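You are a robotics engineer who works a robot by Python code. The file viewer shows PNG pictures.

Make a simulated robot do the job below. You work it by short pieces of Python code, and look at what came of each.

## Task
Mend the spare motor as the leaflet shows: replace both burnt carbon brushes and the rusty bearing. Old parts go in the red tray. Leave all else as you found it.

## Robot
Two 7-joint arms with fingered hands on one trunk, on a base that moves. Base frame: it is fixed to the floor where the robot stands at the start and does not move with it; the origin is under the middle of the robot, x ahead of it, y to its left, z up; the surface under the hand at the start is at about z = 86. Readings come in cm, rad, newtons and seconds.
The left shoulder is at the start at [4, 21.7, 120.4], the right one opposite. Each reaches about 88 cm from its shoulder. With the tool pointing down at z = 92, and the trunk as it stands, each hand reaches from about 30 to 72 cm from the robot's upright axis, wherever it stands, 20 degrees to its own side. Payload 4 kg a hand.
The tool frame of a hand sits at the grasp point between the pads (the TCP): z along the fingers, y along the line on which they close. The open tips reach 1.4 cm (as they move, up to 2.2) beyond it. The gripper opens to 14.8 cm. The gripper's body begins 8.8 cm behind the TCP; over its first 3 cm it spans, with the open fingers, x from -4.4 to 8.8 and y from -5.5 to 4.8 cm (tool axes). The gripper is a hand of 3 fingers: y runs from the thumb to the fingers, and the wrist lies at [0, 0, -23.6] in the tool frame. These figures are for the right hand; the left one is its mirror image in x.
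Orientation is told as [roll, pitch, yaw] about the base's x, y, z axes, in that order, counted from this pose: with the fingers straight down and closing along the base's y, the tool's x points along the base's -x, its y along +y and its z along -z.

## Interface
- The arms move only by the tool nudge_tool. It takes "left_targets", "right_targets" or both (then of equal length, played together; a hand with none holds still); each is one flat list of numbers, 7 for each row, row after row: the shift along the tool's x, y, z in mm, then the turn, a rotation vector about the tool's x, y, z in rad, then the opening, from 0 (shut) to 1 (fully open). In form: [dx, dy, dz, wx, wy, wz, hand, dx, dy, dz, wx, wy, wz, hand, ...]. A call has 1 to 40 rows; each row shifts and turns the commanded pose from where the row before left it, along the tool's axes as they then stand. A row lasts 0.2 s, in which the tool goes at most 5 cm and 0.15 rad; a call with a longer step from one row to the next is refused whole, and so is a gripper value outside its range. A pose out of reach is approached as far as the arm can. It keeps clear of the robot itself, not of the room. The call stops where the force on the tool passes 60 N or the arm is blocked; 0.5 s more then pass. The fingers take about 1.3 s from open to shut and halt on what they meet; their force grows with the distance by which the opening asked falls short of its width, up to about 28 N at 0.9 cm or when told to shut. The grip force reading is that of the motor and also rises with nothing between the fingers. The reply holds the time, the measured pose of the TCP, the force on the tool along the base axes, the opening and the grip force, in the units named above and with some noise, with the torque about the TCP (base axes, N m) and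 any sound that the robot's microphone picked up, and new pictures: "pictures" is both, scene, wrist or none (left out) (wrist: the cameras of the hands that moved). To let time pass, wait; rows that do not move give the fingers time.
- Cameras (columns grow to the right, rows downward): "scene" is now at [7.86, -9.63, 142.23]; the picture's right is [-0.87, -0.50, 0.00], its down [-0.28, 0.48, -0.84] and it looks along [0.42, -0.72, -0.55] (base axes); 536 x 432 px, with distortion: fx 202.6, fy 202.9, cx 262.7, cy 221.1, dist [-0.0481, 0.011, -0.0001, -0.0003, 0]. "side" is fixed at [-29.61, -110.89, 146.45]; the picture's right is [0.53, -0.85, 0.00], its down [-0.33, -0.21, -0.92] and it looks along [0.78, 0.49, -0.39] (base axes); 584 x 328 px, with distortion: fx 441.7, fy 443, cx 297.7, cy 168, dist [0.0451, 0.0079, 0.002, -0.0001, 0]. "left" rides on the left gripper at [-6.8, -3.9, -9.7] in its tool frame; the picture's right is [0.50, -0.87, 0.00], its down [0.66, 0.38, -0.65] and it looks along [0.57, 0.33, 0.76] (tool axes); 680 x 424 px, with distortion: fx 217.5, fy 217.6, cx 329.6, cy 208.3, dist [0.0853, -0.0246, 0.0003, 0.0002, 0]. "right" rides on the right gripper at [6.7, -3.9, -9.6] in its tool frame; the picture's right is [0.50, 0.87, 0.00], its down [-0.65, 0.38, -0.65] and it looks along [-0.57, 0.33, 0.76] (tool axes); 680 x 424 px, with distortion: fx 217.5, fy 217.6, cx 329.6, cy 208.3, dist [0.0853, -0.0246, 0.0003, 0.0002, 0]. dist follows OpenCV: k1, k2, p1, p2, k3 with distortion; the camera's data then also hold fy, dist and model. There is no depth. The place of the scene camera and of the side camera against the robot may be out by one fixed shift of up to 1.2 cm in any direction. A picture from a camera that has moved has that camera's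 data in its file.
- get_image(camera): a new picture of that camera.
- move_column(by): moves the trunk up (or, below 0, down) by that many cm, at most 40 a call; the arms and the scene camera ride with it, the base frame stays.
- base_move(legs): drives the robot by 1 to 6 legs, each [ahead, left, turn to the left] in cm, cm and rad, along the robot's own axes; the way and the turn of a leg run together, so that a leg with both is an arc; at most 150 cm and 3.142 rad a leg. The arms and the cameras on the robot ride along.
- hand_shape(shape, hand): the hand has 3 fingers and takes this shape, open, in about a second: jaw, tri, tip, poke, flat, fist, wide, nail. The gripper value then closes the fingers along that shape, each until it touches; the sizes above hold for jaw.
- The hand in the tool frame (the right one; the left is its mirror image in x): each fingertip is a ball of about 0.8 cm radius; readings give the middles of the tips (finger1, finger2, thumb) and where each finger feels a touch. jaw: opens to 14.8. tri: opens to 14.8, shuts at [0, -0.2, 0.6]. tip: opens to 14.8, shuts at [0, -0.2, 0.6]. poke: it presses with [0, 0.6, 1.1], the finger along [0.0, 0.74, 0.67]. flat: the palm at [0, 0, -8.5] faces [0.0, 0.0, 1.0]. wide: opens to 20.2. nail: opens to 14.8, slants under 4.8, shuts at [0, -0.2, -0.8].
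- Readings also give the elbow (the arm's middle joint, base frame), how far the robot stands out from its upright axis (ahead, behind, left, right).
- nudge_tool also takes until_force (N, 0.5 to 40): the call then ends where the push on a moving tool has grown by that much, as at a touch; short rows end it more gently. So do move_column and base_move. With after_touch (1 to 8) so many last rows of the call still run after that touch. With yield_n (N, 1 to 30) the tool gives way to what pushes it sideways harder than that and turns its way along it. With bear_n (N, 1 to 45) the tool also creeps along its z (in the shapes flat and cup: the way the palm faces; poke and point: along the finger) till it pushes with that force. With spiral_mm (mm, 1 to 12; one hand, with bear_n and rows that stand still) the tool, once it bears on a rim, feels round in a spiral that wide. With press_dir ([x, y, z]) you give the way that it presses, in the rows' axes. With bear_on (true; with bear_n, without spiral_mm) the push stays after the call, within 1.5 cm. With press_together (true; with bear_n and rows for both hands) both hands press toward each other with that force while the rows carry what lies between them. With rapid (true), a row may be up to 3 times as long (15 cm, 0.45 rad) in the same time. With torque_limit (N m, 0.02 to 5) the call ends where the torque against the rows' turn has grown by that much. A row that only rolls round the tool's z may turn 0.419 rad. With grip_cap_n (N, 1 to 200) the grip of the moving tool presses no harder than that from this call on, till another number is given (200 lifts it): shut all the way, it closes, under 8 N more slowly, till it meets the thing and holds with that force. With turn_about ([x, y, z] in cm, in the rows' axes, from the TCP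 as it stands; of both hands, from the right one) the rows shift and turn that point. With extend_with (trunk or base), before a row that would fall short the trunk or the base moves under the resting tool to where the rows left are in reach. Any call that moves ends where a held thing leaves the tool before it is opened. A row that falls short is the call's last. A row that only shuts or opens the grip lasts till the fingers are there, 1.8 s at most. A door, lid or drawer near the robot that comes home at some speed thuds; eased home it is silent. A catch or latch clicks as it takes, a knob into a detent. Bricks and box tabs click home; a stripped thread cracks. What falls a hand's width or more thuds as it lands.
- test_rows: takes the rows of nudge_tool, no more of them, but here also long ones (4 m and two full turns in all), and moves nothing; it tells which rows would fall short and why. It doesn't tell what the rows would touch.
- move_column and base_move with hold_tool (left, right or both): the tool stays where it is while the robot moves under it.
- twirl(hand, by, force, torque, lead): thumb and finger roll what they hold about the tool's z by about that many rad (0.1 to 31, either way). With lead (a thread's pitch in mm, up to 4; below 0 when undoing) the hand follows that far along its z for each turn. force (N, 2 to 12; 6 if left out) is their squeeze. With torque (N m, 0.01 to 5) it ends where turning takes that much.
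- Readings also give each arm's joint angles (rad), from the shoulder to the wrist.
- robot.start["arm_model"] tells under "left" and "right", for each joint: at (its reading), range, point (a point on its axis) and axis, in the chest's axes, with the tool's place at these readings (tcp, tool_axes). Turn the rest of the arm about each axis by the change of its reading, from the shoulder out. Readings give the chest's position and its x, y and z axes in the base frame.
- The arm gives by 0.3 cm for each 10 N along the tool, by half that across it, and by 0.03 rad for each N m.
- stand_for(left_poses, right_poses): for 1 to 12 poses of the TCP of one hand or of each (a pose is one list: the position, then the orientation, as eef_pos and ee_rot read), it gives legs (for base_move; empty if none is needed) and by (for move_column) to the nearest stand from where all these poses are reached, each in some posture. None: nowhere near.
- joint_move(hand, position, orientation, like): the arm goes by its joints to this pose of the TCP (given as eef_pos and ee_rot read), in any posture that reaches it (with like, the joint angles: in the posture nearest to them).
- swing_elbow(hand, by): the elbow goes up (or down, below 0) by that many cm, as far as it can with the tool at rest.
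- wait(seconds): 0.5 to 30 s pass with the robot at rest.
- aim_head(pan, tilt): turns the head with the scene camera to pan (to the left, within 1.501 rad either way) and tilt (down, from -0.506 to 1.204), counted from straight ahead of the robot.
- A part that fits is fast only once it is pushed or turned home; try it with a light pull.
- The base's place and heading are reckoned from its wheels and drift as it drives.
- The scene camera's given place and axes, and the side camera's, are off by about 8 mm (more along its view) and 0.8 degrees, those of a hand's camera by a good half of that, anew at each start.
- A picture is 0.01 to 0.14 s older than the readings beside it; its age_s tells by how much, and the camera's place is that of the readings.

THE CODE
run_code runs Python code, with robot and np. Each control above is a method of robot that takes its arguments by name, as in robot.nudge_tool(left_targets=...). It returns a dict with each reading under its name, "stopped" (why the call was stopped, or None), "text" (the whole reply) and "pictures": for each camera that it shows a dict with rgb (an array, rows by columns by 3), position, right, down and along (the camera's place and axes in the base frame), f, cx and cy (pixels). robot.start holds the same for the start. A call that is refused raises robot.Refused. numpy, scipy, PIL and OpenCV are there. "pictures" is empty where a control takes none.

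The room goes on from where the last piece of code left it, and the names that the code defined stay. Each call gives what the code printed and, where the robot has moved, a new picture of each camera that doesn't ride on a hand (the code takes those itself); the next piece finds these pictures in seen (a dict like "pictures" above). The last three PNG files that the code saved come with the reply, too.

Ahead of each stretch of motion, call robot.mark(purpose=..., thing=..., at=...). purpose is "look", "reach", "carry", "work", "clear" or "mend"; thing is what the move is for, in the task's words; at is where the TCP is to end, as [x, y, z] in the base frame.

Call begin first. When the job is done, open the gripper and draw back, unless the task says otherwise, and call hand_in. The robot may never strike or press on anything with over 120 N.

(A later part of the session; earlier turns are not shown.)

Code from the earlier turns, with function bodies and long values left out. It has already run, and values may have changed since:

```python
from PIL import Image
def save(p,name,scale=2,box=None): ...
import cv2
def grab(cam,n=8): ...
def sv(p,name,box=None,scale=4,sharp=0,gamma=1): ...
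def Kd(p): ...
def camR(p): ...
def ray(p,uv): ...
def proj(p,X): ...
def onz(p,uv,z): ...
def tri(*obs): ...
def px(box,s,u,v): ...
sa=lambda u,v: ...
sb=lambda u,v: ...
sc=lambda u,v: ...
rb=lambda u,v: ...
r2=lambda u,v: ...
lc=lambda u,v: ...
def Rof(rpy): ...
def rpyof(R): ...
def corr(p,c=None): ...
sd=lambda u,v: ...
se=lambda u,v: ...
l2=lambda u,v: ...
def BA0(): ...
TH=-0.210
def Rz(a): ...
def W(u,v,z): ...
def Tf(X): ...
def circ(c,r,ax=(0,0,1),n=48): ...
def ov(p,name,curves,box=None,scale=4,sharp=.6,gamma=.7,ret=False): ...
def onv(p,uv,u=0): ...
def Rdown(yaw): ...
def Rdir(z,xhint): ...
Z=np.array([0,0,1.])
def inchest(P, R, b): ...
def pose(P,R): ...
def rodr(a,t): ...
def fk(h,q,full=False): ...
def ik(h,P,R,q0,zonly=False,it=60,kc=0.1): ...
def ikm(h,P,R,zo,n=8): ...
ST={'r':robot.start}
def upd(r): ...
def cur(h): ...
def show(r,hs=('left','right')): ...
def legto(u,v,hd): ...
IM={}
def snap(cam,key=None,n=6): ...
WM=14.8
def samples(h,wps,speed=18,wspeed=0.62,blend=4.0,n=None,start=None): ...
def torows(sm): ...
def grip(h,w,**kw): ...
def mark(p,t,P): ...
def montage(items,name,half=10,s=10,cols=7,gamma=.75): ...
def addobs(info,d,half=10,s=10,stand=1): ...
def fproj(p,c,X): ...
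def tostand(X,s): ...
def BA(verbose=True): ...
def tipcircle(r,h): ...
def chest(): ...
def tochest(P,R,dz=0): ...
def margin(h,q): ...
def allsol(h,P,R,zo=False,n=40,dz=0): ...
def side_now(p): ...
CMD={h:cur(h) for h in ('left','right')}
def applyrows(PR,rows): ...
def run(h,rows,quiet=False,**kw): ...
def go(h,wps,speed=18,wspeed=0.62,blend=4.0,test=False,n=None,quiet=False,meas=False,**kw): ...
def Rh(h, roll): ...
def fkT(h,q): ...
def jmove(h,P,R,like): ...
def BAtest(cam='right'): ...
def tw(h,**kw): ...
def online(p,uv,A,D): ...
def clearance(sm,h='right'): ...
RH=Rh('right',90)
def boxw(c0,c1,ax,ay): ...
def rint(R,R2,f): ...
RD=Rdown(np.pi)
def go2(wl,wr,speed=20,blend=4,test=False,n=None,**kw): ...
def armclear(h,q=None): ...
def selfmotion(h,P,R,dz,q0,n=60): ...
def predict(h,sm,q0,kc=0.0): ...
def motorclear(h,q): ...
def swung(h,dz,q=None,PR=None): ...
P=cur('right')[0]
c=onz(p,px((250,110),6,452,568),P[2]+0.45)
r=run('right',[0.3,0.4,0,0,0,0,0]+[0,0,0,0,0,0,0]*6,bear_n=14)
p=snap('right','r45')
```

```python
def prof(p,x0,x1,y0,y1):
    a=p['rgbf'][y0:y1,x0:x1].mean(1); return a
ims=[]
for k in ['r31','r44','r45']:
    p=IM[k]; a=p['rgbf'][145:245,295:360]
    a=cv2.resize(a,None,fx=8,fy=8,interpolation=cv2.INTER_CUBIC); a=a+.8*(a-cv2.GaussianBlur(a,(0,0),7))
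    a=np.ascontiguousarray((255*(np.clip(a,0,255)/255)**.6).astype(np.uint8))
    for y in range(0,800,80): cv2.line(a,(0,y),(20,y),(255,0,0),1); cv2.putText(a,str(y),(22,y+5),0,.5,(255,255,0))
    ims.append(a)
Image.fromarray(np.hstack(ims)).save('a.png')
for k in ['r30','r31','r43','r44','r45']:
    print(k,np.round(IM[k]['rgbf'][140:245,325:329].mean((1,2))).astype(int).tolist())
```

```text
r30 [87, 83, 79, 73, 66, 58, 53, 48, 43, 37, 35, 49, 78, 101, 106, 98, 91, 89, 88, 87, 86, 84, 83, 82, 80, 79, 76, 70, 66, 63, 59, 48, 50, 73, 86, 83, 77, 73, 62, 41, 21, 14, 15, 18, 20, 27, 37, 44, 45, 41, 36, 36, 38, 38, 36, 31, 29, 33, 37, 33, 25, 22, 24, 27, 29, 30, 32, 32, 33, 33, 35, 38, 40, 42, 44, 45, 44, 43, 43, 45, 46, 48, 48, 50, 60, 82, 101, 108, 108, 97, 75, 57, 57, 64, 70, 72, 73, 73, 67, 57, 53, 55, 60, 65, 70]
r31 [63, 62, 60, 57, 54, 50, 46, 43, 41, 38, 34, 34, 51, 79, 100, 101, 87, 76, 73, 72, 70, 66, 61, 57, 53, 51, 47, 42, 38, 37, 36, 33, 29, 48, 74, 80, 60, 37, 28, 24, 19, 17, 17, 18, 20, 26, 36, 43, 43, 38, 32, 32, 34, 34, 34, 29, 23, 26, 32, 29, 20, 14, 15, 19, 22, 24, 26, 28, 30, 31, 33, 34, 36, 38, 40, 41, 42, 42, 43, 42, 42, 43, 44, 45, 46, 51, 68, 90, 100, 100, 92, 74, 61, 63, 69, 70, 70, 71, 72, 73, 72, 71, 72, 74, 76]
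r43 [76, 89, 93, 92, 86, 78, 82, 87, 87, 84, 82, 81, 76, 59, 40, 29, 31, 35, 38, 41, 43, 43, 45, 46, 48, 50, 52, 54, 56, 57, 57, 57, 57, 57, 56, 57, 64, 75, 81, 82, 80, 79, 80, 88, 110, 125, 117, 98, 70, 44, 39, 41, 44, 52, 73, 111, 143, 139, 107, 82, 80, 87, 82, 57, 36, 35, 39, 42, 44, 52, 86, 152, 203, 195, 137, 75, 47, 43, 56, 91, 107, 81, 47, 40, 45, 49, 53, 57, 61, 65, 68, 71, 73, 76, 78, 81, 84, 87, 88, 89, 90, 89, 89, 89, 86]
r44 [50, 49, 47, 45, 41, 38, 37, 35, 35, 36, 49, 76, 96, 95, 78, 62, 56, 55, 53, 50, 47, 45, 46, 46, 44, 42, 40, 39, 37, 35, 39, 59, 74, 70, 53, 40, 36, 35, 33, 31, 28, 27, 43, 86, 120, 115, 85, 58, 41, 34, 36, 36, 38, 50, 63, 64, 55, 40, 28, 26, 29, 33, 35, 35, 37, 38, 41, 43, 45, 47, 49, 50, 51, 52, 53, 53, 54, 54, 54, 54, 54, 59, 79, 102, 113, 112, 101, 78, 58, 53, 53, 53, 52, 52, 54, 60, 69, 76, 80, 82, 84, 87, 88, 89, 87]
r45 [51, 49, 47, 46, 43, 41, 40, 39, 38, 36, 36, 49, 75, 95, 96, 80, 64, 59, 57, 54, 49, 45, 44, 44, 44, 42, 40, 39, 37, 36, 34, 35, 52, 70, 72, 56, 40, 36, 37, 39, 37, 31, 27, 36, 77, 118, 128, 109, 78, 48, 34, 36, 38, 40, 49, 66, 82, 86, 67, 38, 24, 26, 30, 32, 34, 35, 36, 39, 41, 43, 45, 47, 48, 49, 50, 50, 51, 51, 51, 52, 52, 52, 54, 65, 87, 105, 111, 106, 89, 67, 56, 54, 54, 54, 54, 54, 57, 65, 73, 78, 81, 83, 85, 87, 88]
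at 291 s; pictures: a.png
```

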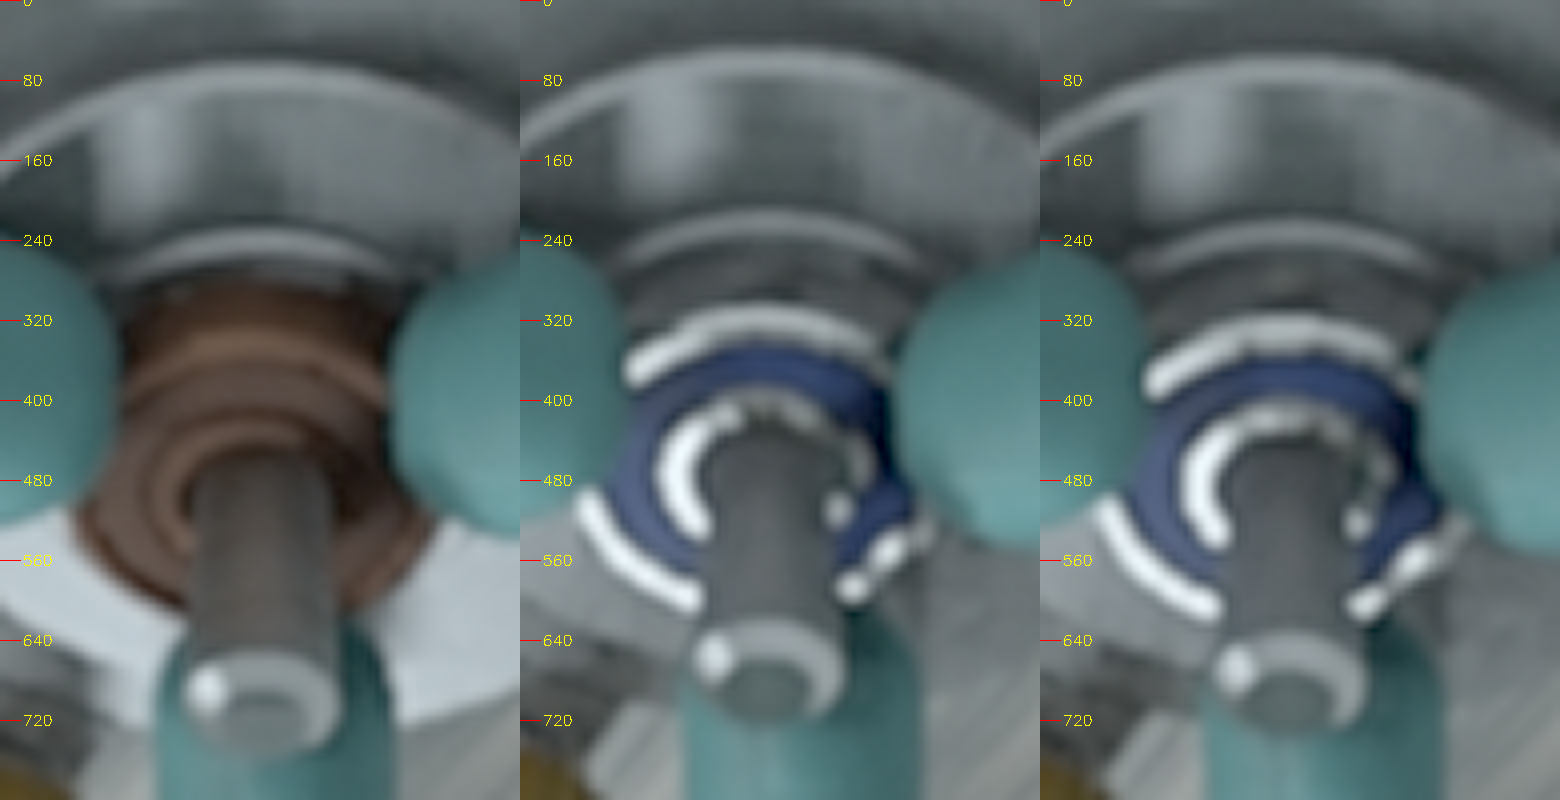

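```python
for k,p in IM.items():
    if 'cam' in p and p['cam'] in('left','right'):
        pc=corr(p); X=W(-8.45,42,90); d=np.linalg.norm(np.array(pc['position'])-X)
        if d<32 and (X-pc['position'])@pc['along']>0: print(k,round(d,1),np.round(proj(pc,np.array([X]))[0]),Tf(pc['position']))
print(IM['r32']['st']['right_contact_force'])
```

```text
l2 28.8 [ 2.92e+11 -1.36e+12] [  7.3   23.7  105.74]
r40 23.2 [-28. 109.] [  4.45  27.54 102.8 ]
r41 25.0 [ 57. 276.] [ 5.49 23.27 99.06]
r42 24.7 [ 45. 288.] [ 5.49 23.34 98.15]
[-0.3, 0.5, -0.3]
at 291 s; pictures: none, as the robot has not moved
```

```python
sv(IM['r42'],'a.png',(0,225,130,345),8,sharp=.6,gamma=.7)
sv(IM['r41'],'b.png',(0,215,130,335),8,sharp=.6,gamma=.7)
s=snap('side','s45',n=12)
sv(s,'c.png',(120,160,220,240),12,sharp=.6,gamma=.8)
```

```text
at 291 s; pictures: a.png, b.png, c.png
```

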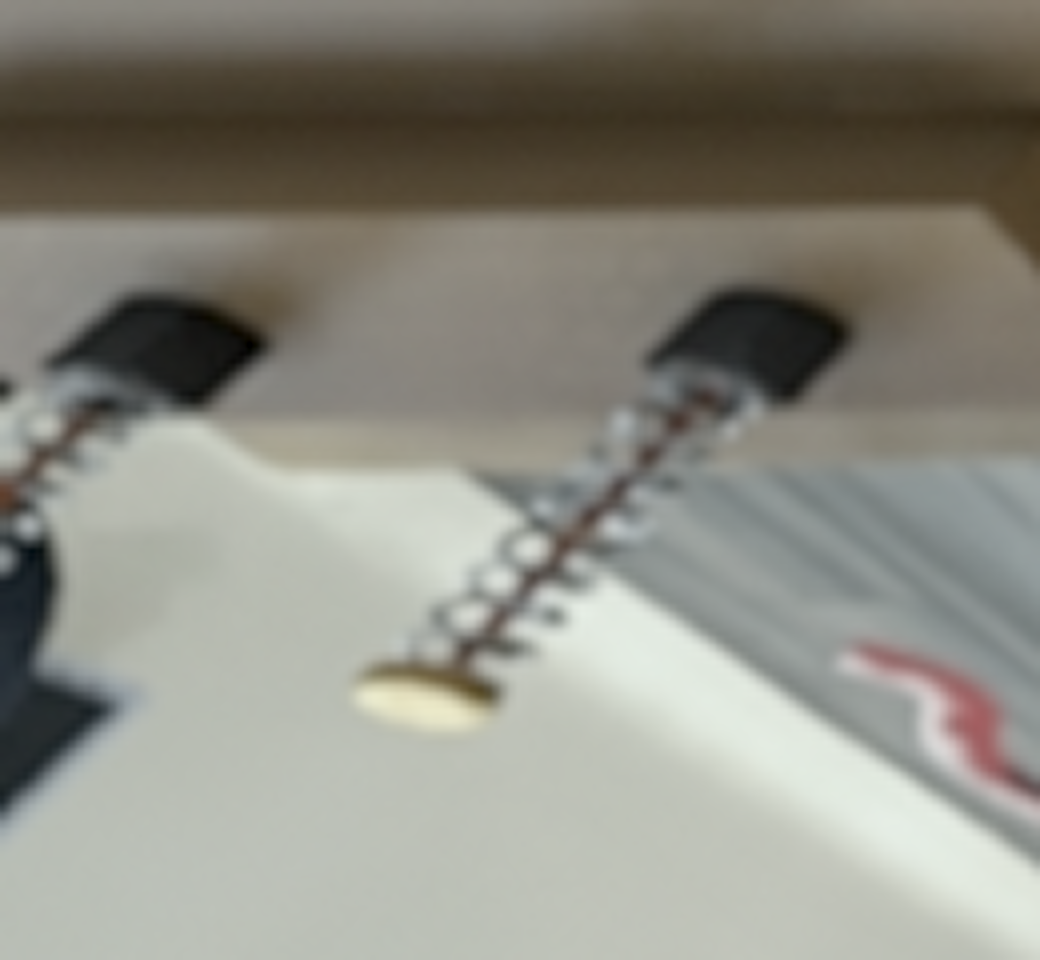

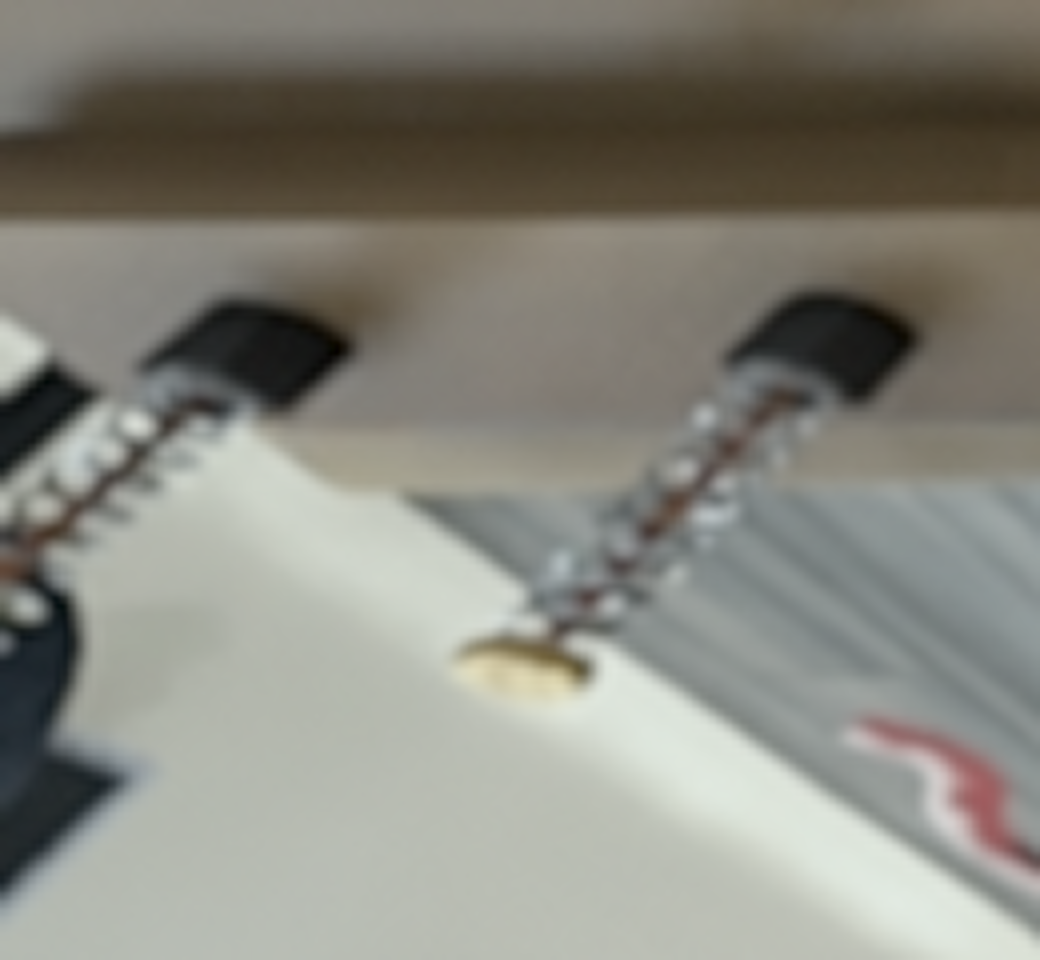

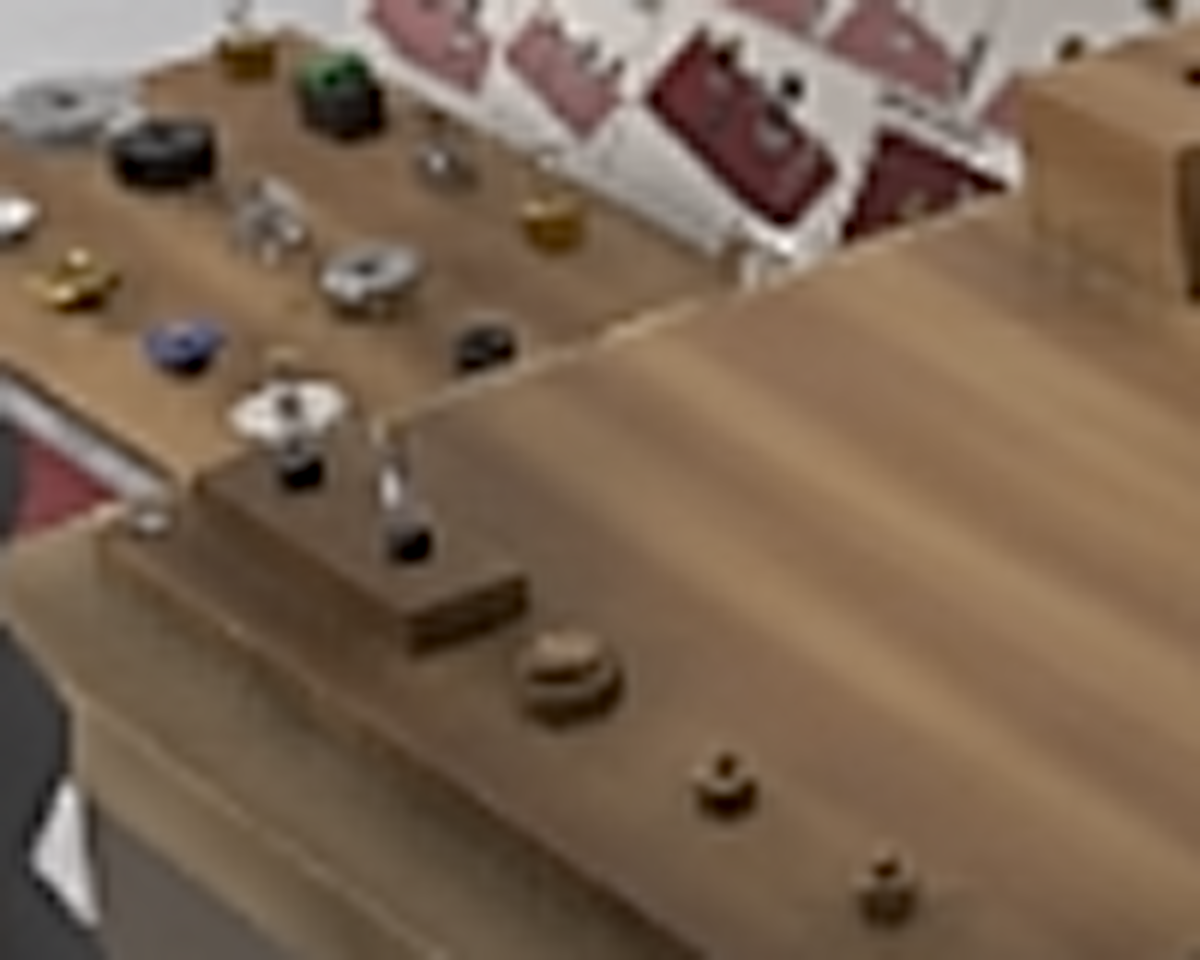

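```python
def sim(h,wps,q0,start,speed=18,blend=4,step=1):
    sm=samples(h,wps,speed,.62,blend,start=start); qs=predict(h,sm,q0)
    for s,q in list(zip(sm,qs))[::step]+[(sm[-1],qs[-1])]: print(Tf(s[0]),np.round(q,2),*motorclear(h,q))
    return sm,qs
print([j['range'] for j in robot.start['arm_model']['right']['joints']] if 'joints' in robot.start['arm_model']['right'] else robot.start['arm_model']['right'])
P0=CMD['right'][0]
w1=[(P0+Z*7,RD),(W(-6.5,33,108),RD),(W(-8.45,39.8,100),RD),(W(-8.45,39.8,93.5),RD),(W(-8.45,39.8,90.8),RD)]
sm,qs=sim('right',w1,ST['r']['right_joint angles'],(*CMD['right'],0))
print()
w2=[(W(-8.45,39.8,100),RD),(W(-8.45,25,114),RD),(W(-4,-6,116),rint(RD,RH,.45)),(W(0,-16,106),rint(RD,RH,.9)),(W(0.05,-14,101.66),RH),(W(0.05,-10.5,101.66),RH)]
sm2,qs2=sim('right',w2,qs[-1],sm[-1])
print(IM['r24']['st']['right_joint angles'], Tf(IM['r24']['st']['right_eef_pos']))
print(np.round(RH.T@Rz(TH),2))
```

```text
{'at': [0.05044, 2.13332, 0.42359, 1.84813, -1.701, 2.26526, 1.22609], 'range': [[-1.15192, 2.96706], [-0.40143, 2.56563], [-2.56563, 2.56563], [0.03491, 2.51327], [-2.86234, 2.86234], [-2.86234, 2.86234], [-3.00197, 3.00197]], 'point': [[3.59, -14.41, 0.12], [3.59, -21.42, 0.14], [3.28, -30.68, 5.99], [5.22, -51.61, 20.84], [13.57, -49.94, 24.79], [29.91, -41.57, 29.22], [29.95, -41.59, 23.72]], 'axis': [[0.0, -1.0, 0.002], [-0.9985, -0.0001, -0.0538], [-0.0287, -0.8448, 0.5343], [-0.4519, 0.4877, 0.7469], [0.8654, 0.4429, 0.2344], [0.2978, 0.8126, -0.501], [0.0074, -0.0037, -1.0]], 'slides': [False, False, False, False, False, False, False], 'tcp': [30.09, -41.66, 5.65], 'tool_axes': [[-1.0, 0.0019, -0.0074], [0.0019, 1.0, -0.0037], [0.0074, -0.0037, -1.0]]}
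[  0.12  -0.1  104.27] [ 1.73  0.82 -1.76  1.92 -2.05  1.75 -1.03] [-16.06 -22.77 131.07] 21.3
[  0.12  -0.1  105.77] [ 1.75  0.82 -1.76  1.9  -2.02  1.77 -1.06] [-16.2  -22.82 131.7 ] 22.3
[  0.11  -0.03 108.69] [ 1.81  0.81 -1.76  1.88 -1.99  1.83 -1.1 ] [-16.37 -22.64 133.38] 25.3
[ -0.16   1.29 110.67] [ 1.85  0.78 -1.74  1.88 -1.97  1.87 -1.09] [-15.9  -21.8  134.54] 27.3
[ -0.74   4.2  110.84] [ 1.84  0.72 -1.71  1.9  -1.96  1.87 -1.01] [-14.54 -20.09 134.69] 27.6
[ -1.41   7.57 110.51] [ 1.82  0.65 -1.69  1.92 -1.96  1.86 -0.91] [-12.92 -17.88 134.52] 27.5
[ -2.09  10.94 110.18] [ 1.8   0.57 -1.67  1.92 -1.97  1.85 -0.82] [-11.38 -15.4  134.31] 27.5
[ -2.76  14.31 109.85] [ 1.78  0.49 -1.65  1.91 -1.98  1.85 -0.74] [ -9.99 -12.67 134.07] 27.5
[ -3.44  17.68 109.51] [ 1.76  0.41 -1.63  1.9  -1.98  1.85 -0.67] [ -8.79  -9.73 133.79] 27.3
[ -4.11  21.05 109.18] [ 1.75  0.32 -1.62  1.87 -1.99  1.85 -0.61] [ -7.84  -6.63 133.51] 27.2
[ -4.78  24.42 108.85] [ 1.74  0.23 -1.61  1.82 -2.    1.85 -0.56] [ -7.17  -3.41 133.21] 27.0
[ -5.46  27.79 108.51] [ 1.73  0.14 -1.61  1.77 -2.    1.85 -0.53] [ -6.79  -0.11 132.91] 26.8
[ -6.13  31.07 108.  ] [ 1.71  0.05 -1.6   1.71 -2.01  1.84 -0.5 ] [ -6.7    3.14 132.48] 26.5
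[ -6.78  33.87 106.58] [ 1.69 -0.03 -1.61  1.65 -2.03  1.83 -0.47] [ -6.78   5.96 131.44] 26.1
[ -7.42  36.2  104.24] [ 1.64 -0.09 -1.64  1.6  -2.06  1.8  -0.44] [ -6.97   8.33 129.76] 25.2
[ -8.03  38.34 101.63] [ 1.59 -0.16 -1.67  1.55 -2.09  1.77 -0.42] [ -7.36  10.54 127.89] 24.5
[-8.39 39.6  98.68] [ 1.54 -0.19 -1.7   1.5  -2.13  1.74 -0.4 ] [ -7.74  11.9  125.81] 23.6
[-8.45 39.8  95.3 ] [ 1.47 -0.21 -1.74  1.47 -2.16  1.69 -0.39] [ -8.02  12.25 123.49] 22.0
[-8.45 39.8  92.3 ] [ 1.42 -0.21 -1.77  1.44 -2.19  1.65 -0.39] [ -8.35  12.42 121.45] 20.6
[-8.45 39.8  90.8 ] [ 1.39 -0.21 -1.79  1.42 -2.21  1.63 -0.39] [ -8.57  12.52 120.43] 19.9
[-8.45 39.8  90.8 ] [ 1.39 -0.21 -1.79  1.42 -2.21  1.63 -0.39] [ -8.57  12.52 120.43] 19.9

[-8.45 39.8  90.8 ] [ 1.39 -0.21 -1.79  1.42 -2.21  1.63 -0.39] [ -8.57  12.52 120.43] 19.9
[-8.45 39.8  92.32] [ 1.42 -0.21 -1.77  1.44 -2.19  1.66 -0.39] [ -8.35  12.42 121.46] 20.6
[-8.45 39.8  95.37] [ 1.48 -0.21 -1.74  1.47 -2.16  1.7  -0.39] [ -8.01  12.24 123.54] 22.1
[-8.45 39.42 98.71] [ 1.54 -0.19 -1.7   1.51 -2.13  1.74 -0.4 ] [ -7.69  11.72 125.84] 23.5
[ -8.45  37.95 101.59] [ 1.59 -0.15 -1.66  1.58 -2.1   1.77 -0.4 ] [ -7.27  10.16 127.84] 24.3
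[ -8.45  35.52 104.04] [ 1.64 -0.08 -1.63  1.66 -2.07  1.8  -0.4 ] [ -6.85   7.7  129.58] 24.8
[ -8.45  32.98 106.45] [ 1.68 -0.01 -1.61  1.74 -2.04  1.83 -0.41] [ -6.67   5.12 131.27] 25.7
[ -8.45  30.43 108.86] [ 1.72  0.06 -1.58  1.8  -2.01  1.86 -0.42] [ -6.75   2.55 132.95] 26.9
[ -8.45  27.89 111.27] [ 1.77  0.14 -1.55  1.86 -1.97  1.89 -0.45] [ -7.1   -0.02 134.61] 28.5
[ -8.34  25.14 113.19] [ 1.8   0.22 -1.52  1.91 -1.94  1.91 -0.48] [ -7.63  -3.19 135.65] 29.8
[ -8.01  21.98 114.16] [ 1.79  0.34 -1.49  1.98 -1.93  1.89 -0.52] [ -8.46  -7.51 135.42] 30.1
[ -7.52  18.54 114.42] [ 1.76  0.49 -1.45  2.05 -1.91  1.85 -0.57] [ -9.95 -12.53 134.17] 30.0
[ -7.03  15.07 114.64] [ 1.73  0.63 -1.42  2.09 -1.88  1.8  -0.65] [-12.16 -17.25 132.79] 30.0
[ -6.53  11.61 114.86] [ 1.69  0.77 -1.38  2.1  -1.83  1.76 -0.75] [-14.95 -21.45 131.43] 30.1
[ -6.03   8.15 115.09] [ 1.66  0.9  -1.35  2.09 -1.77  1.72 -0.87] [-18.11 -24.95 130.19] 30.3
[ -5.53   4.69 115.31] [ 1.62  1.02 -1.32  2.05 -1.7   1.69 -1.02] [-21.34 -27.71 129.15] 30.5
[ -5.04   1.23 115.53] [ 1.58  1.12 -1.3   1.98 -1.62  1.68 -1.18] [-24.36 -29.73 128.37] 31.1
[ -4.54  -2.24 115.76] [ 1.55  1.2  -1.29  1.89 -1.54  1.68 -1.35] [-26.91 -31.11 127.83] 32.5
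[ -4.    -5.27 115.51] [ 1.5   1.26 -1.28  1.79 -1.45  1.69 -1.53] [-28.78 -31.96 127.23] 33.7
[ -3.37  -7.54 114.42] [ 1.43  1.29 -1.29  1.68 -1.34  1.68 -1.7 ] [-29.91 -32.4  126.37] 34.3
[ -2.69  -9.27 112.73] [ 1.34  1.29 -1.29  1.56 -1.22  1.67 -1.88] [-30.27 -32.49 125.27] 34.5
[ -2.01 -10.98 111.02] [ 1.26  1.28 -1.31  1.42 -1.12  1.72 -2.07] [-29.9  -32.26 124.03] 35.2
[ -1.33 -12.68 109.32] [ 1.19  1.23 -1.32  1.25 -1.04  1.83 -2.28] [-28.8  -31.64 122.5 ] 36.3
[ -0.64 -14.39 107.61] [ 1.13  1.16 -1.34  1.03 -1.02  2.   -2.5 ] [-26.94 -30.45 120.59] 36.6
[ -0.09 -15.46 105.61] [ 1.08  1.05 -1.37  0.79 -1.05  2.24 -2.75] [-24.45 -28.46 118.15] 34.0
[  0.04 -14.41 102.69] [ 1.    0.94 -1.39  0.61 -1.07  2.42 -2.97] [-22.46 -25.96 114.98] 30.9
[  0.05 -12.02 101.66] [ 0.95  0.94 -1.35  0.71 -0.96  2.29 -2.88] [-23.1  -25.96 113.96] 30.7
[  0.05 -10.5  101.66] [ 0.93  0.96 -1.32  0.81 -0.89  2.16 -2.79] [-23.83 -26.49 114.01] 30.7
[  0.05 -10.5  101.66] [ 0.93  0.96 -1.32  0.81 -0.89  2.16 -2.79] [-23.83 -26.49 114.01] 30.7
[0.55, 0.897, -0.379, 1.288, -1.229, 1.909, -2.114] [  0.05  -5.46 101.66]
[[ 1. -0.  0.]
 [ 0. -0. -1.]
 [-0.  1.  0.]]
at 291 s; pictures: none, as the robot has not moved
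```

```python
P0=CMD['right'][0]
w1=[(P0+Z*7,RD,3.6),(W(-6.5,31,106),RD,2.4),(W(-8.45,39.8,99),RD),(W(-8.45,39.8,93.5),RD),(W(-8.45,39.8,90.8),RD)]
go('right',w1,test=True)
for k in ['r23','r24','r25','r26','r27']:
    st=IM[k]['st']; print(k,Tf(st['right_eef_pos']),st['right_gripper_width'],st['right_fingertips'],st.get('right_touch'))
ims=[ov(corr(IM[k]),None,[],(285,130,375,240),5,ret=True) for k in ['r24','r25','r26']]
Image.fromarray(np.hstack(ims)).save('a.png')
```

```text
18 every row is in reach
right fingertips at the last pose, as now bent (base frame): [[42.0, -21.8, 90.9], [38.9, -21.2, 91.0], [41.3, -18.4, 91.0]]
r23 [  0.06  -5.44 101.63] 1.53 [[1.48, 0.78, -0.8], [-1.35, 0.7, -0.84], [-0.05, -1.7, -0.77]] None
r24 [  0.05  -5.46 101.66] 0.3 [[0.83, 0.4, -0.76], [-0.77, 0.46, -0.83], [-0.03, -0.93, -0.82]] [[0.33, 0.34, -0.72], [-0.35, 0.23, -0.56], [-0.02, -0.43, -0.69]]
r25 [  0.1   -7.41 101.58] 0.3 [[0.83, 0.4, -0.76], [-0.81, 0.42, -0.9], [-0.03, -0.93, -0.82]] [[0.32, 0.28, -0.7], [-0.31, 0.16, -0.54], [0.04, -0.44, -0.68]]
r26 [ -0.1  -11.55 101.61] 0.33 [[0.83, 0.4, -0.76], [-0.81, 0.42, -0.9], [-0.06, -0.89, -0.93]] [[0.34, 0.31, -0.67], [-0.35, 0.2, -0.66], [0.02, -0.31, -0.75]]
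r27 [ -2.96 -36.15  90.79] 0.34 [[0.83, 0.4, -0.76], [-0.81, 0.42, -0.9], [-0.06, -0.89, -0.93]] [[0.28, 0.19, -0.59], [-0.23, 0.12, -0.64], [0.06, -0.37, -0.72]]
at 291 s; pictures: scene, side, a.png
```

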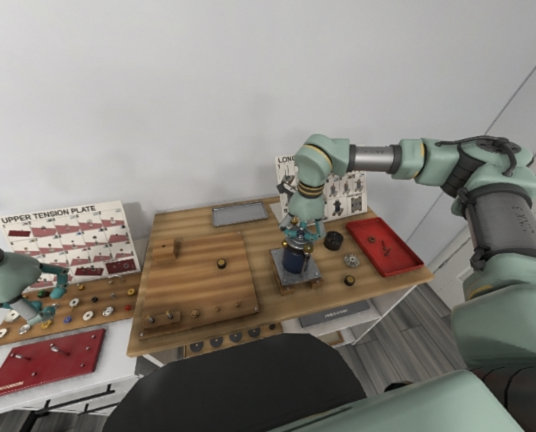

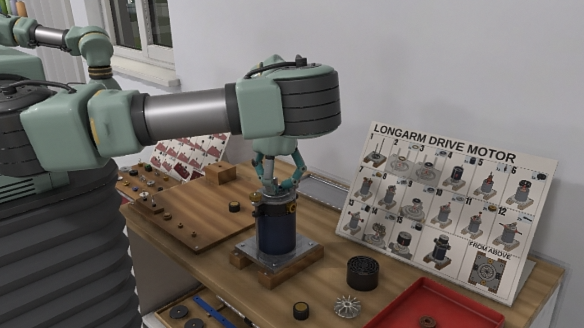

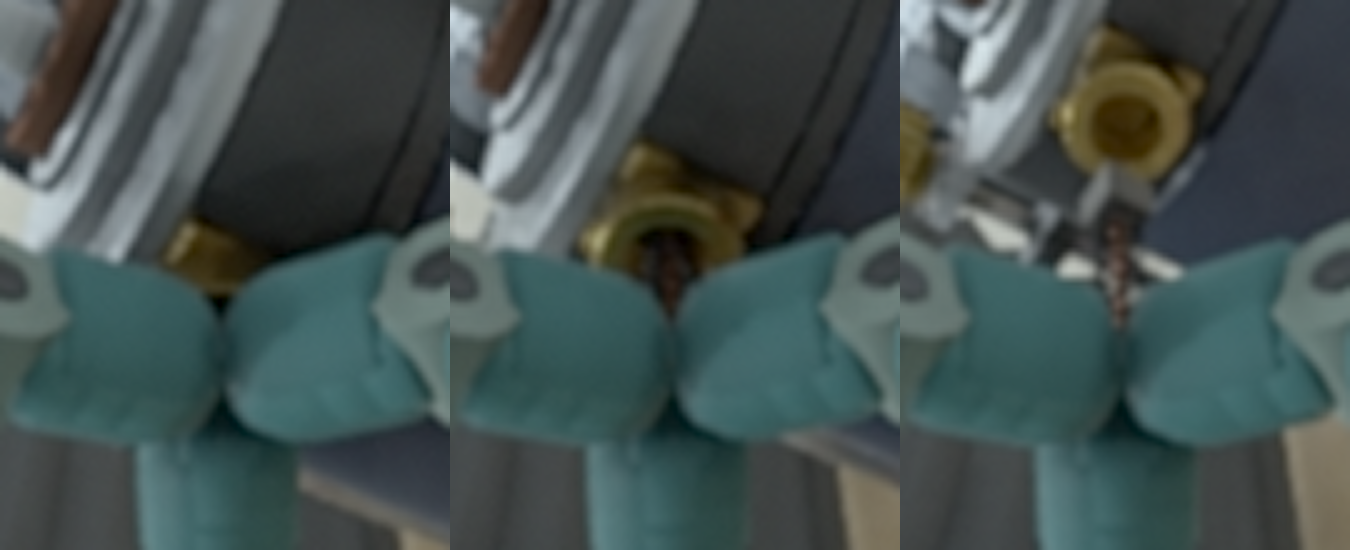

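```python
P0=CMD['right'][0]
mark('clear','new bearing',P0+Z*4)
r=run('right',[0,0,-0.8,0,0,0,3.8/WM,0,0,0,0,0,0,3.8/WM])
print(r['right_fingertips'])
p=snap('right','r46'); sv(p,'a.png',(250,110,410,260),6,sharp=.6,gamma=.8)
```

```text
t 292.2 stopped None
  right T [  0.09  -0.23 103.76] z-axis [0.002, 0.002, -1.0] x-axis [1.0, 0.007, 0.002] F [-1.95  0.51  4.5 ] M [-0.05 -0.    0.03] w 3.58 g 0.1 q [ 1.72  0.82 -1.77  1.91 -2.05  1.74 -1.03]
  > right joints allow a turn about the tool's z of: [4.538, -2.094]
   meas-cmd [-0.03 -0.13 -0.59] [-0.06  8.    1.  ]
[[2.15, 1.28, -0.79], [-2.19, 1.34, -0.8], [-0.02, -2.68, -0.83]]
at 294 s; pictures: scene, side, a.png
```

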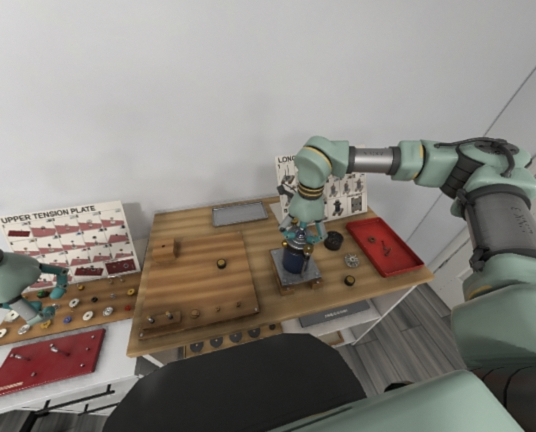

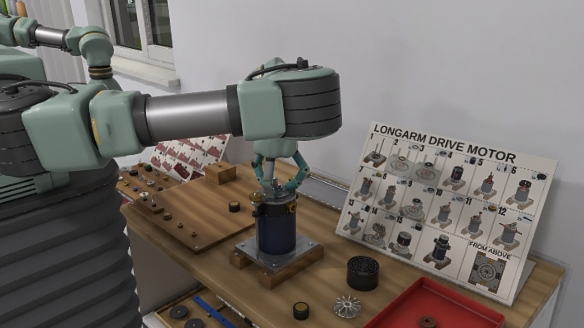

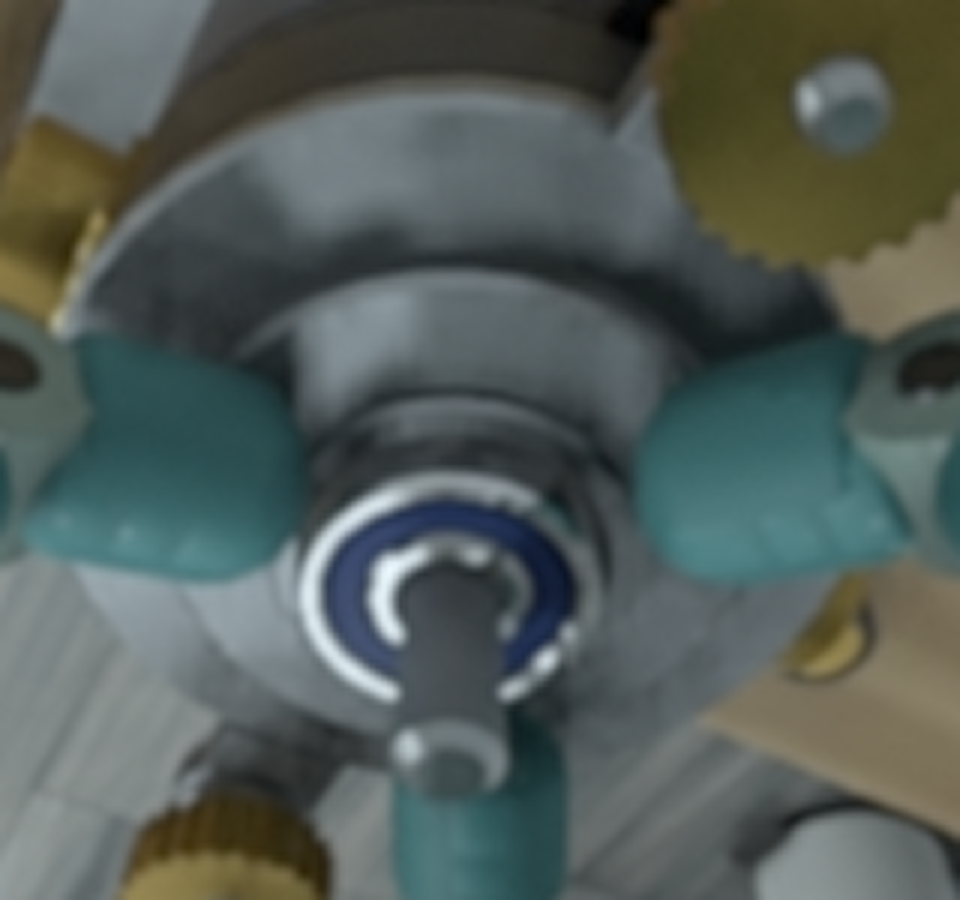

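```python
P0=cur('right')[0]-Z*0.15; CMD['right']=(P0,cur('right')[1])
mark('reach','new carbon brush',W(-8.45,39.8,90.8))
w1=[(P0+Z*7.5,RD,3.8),(W(-6.5,31,106),RD,2.4),(W(-8.45,39.8,99),RD),(W(-8.45,39.8,93.6),RD)]
r=go('right',w1,speed=20)
r=upd(robot.wait(seconds=0.5)) if abs(cur('right')[0][2]-93.6)>0.35 else r
p=snap('right','r47'); s=snap('side','s47')
pc=corr(p)
ov(pc,'a.png',[circ(W(-8.45,39.8,91.5),.45,Z),circ(W(-8.45,39.8,88.2),.4,Z),circ(W(-8.44,44.8,91.5),.45,Z),circ(W(-8.44,44.8,88.2),.4,Z)],(210,80,390,230),6)
sv(p,'b.png',(210,80,390,230),6,sharp=.6,gamma=.7)
```

```text
t 298.3 stopped None
  right T [-8.11 39.85 93.54] z-axis [-0.001, -0.003, -1.0] x-axis [1.0, -0.004, -0.001] F [-0.32 -0.89  0.  ] M [-0.02 -0.01 -0.04] w 2.37 g 0.2 q [ 1.45 -0.22 -1.76  1.45 -2.17  1.67 -0.38]
  > right joints allow a turn about the tool's z of: [3.665, -2.618]
   meas-cmd [ 0.34  0.05 -0.06] [-3.    1.01 -3.59]
at 298 s; pictures: scene, side, a.png, b.png
```

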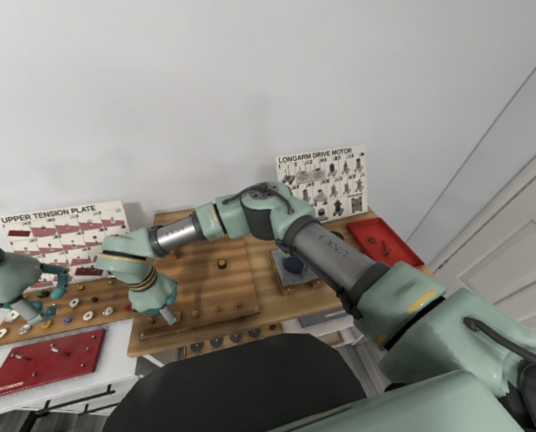

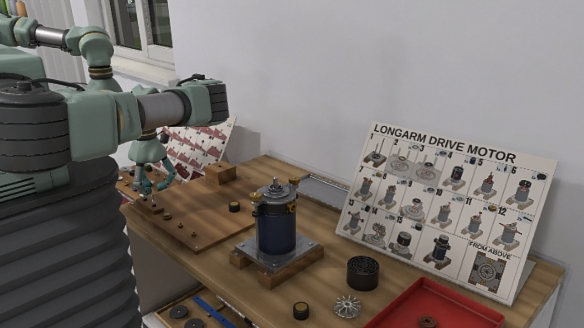

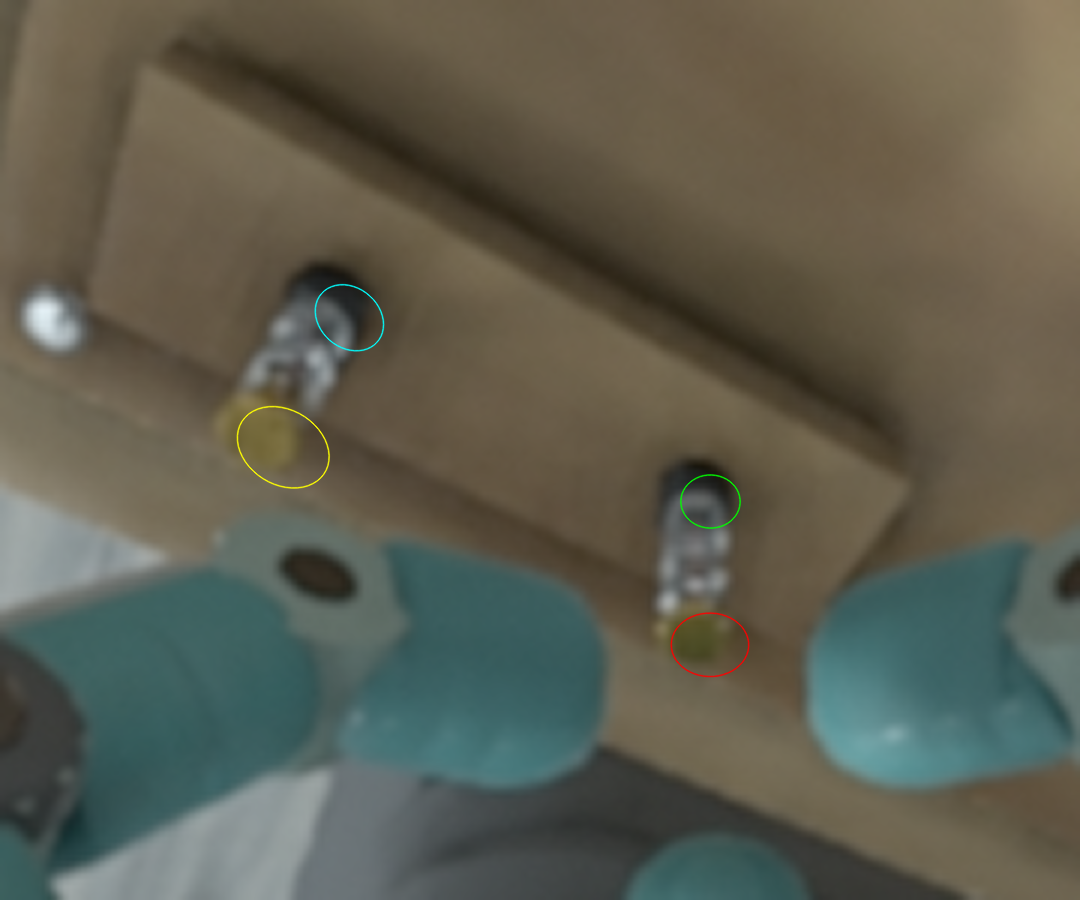

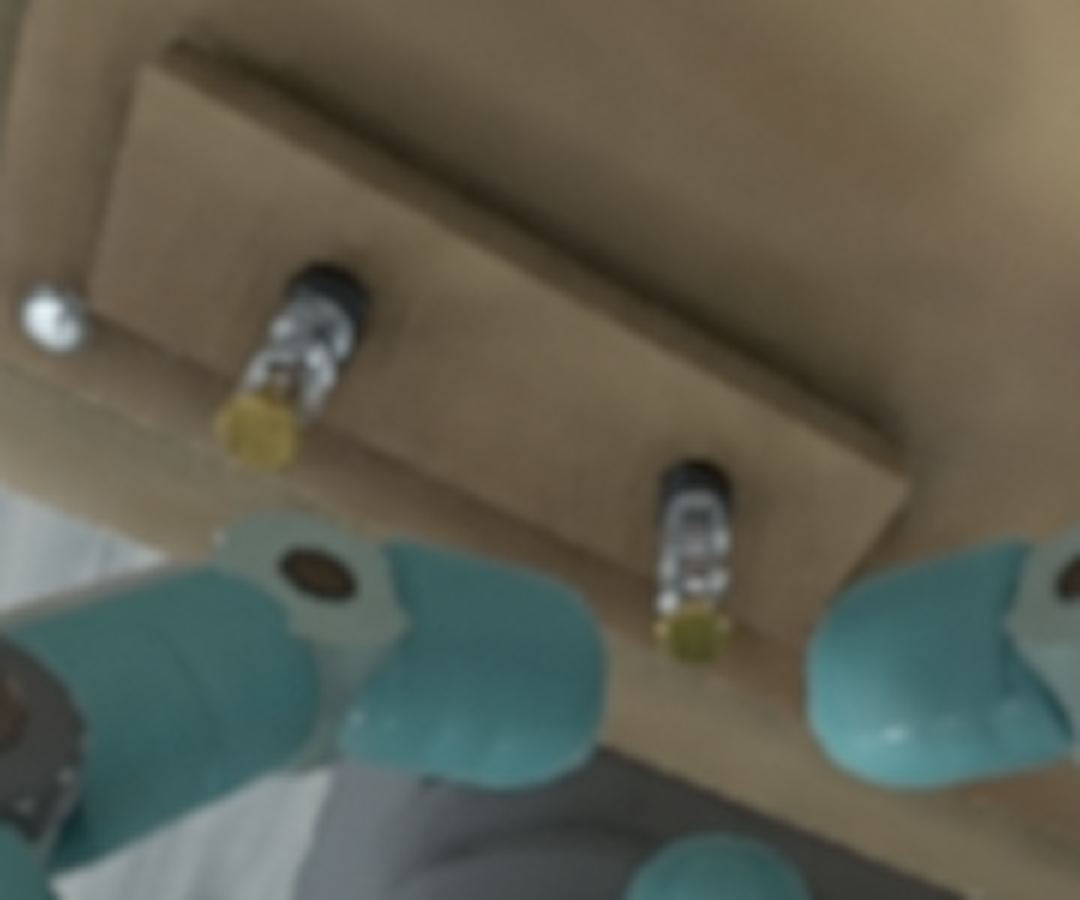

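```python
h47=(corr(IM['r47']),px((210,80),6,694,632)); h42=(corr(IM['r42']),px((0,225),8,425,702)); h41=(corr(IM['r41']),px((0,215),8,521,675))
print(tri(h47,h42),tri(h47,h41))
for a in ((h47,h42),(h47,h41)):
    X=tri(*a); X=X[0] if isinstance(X,tuple) else X; print(Tf(X))
for z in (91.3,91.5,91.7): print(z,Tf(onz(*h47,z)),Tf(onz(h47[0],px((210,80),6,260,428),z)))
for z in (88.0,88.2,88.4): print(z,Tf(onz(h47[0],px((210,80),6,696,492),z)),Tf(onz(h47[0],px((210,80),6,329,297),z)))
sv(IM['s47'],'a.png',(120,160,200,230),14,sharp=.6,gamma=.8)
```

```text
(array([ 40.84, -20.19,  91.59]), [array([-0. ,  0.8]), array([-0.4, -0.8])]) (array([ 40.86, -20.18,  91.64]), [array([-0.,  1.]), array([-0.4, -0.9])])
[-8.39 40.04 91.59]
[-8.36 40.06 91.64]
91.3 [-8.5  39.98 91.3 ] [-8.47 45.08 91.3 ]
91.5 [-8.38 40.04 91.5 ] [-8.34 45.06 91.5 ]
91.7 [-8.25 40.11 91.7 ] [-8.22 45.05 91.7 ]
88.0 [-8.52 39.98 88.  ] [-8.41 45.1  88.  ]
88.2 [-8.42 40.03 88.2 ] [-8.32 45.09 88.2 ]
88.4 [-8.32 40.08 88.4 ] [-8.22 45.07 88.4 ]
at 298 s; pictures: a.png
```

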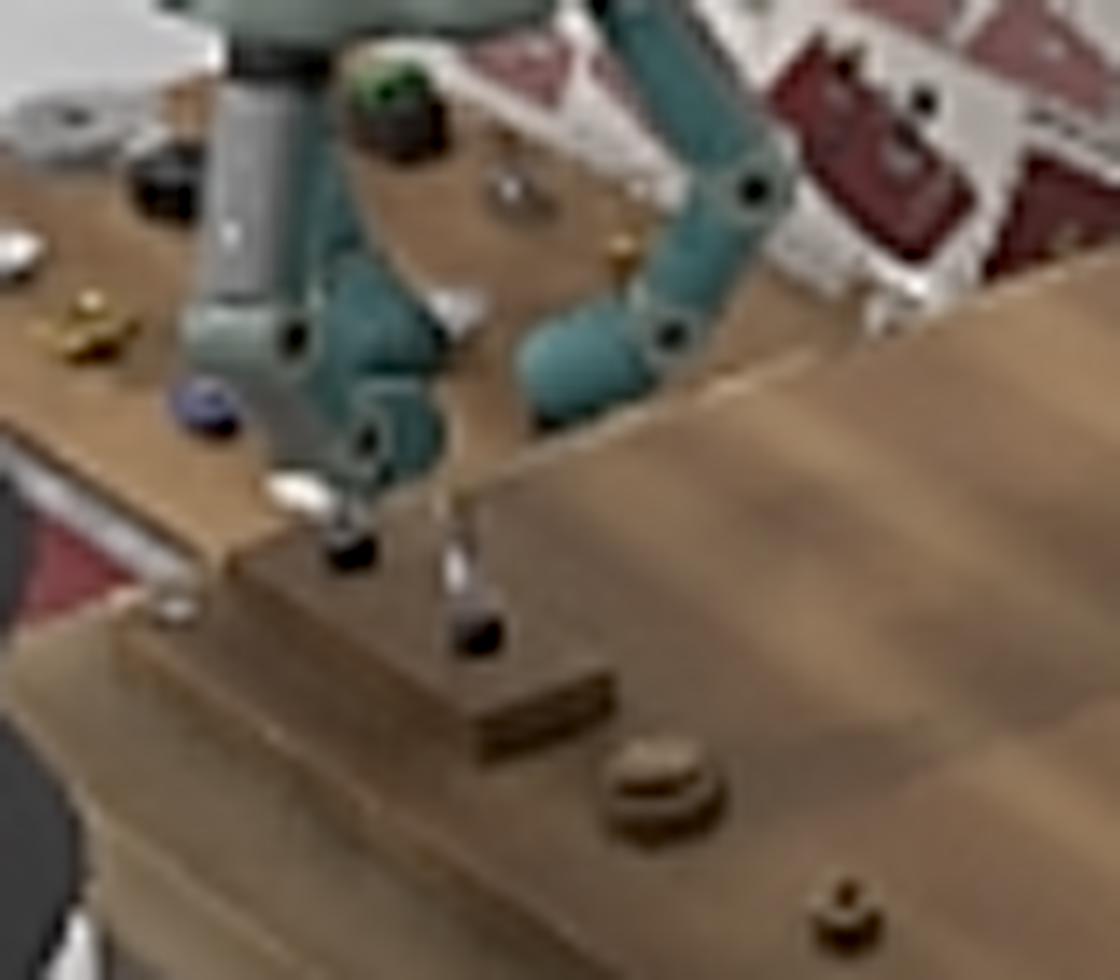

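```python
off=cur('right')[0]-CMD['right'][0]; print(off@Rz(TH))
CMD['right']=(CMD['right'][0]+Rz(TH)@np.array([0.3,0.05,0]),CMD['right'][1])
r=go('right',[(W(-8.37,40.04,92.3),RD,2.0),(W(-8.37,40.04,90.72),RD,1.7)],speed=6,blend=.6)
p=snap('right','r48'); pc=corr(p); P,R=cur('right')
ov(pc,'a.png',[circ(W(-8.37,40.04,91.55),.45,Z),circ(W(-8.37,40.04,88.2),.48,Z),np.array([P+R@[0,0,-.85],P+R@[0,0,4]]),circ(P+R@[0,0,-.85],.45,Z)],(280,140,380,240),10)
print(r['right_fingertips'])
```

```text
[ 0.34  0.05 -0.06]
t 299.5 stopped None
  right T [-8.35 39.88 90.72] z-axis [-0.001, -0.004, -1.0] x-axis [1.0, -0.004, -0.001] F [-0.08 -0.12  0.6 ] M [-0.03  0.01 -0.01] w 1.65 g 0.1 q [ 1.4  -0.23 -1.8   1.42 -2.2   1.63 -0.37]
  > right joints allow a turn about the tool's z of: [3.665, -2.618]
   meas-cmd [ 0.02 -0.16  0.  ] [-4.    1.01 -3.59]
[[1.36, 0.76, -0.81], [-1.46, 0.88, -0.78], [-0.06, -1.59, -0.79]]
at 299 s; pictures: scene, side, a.png
```

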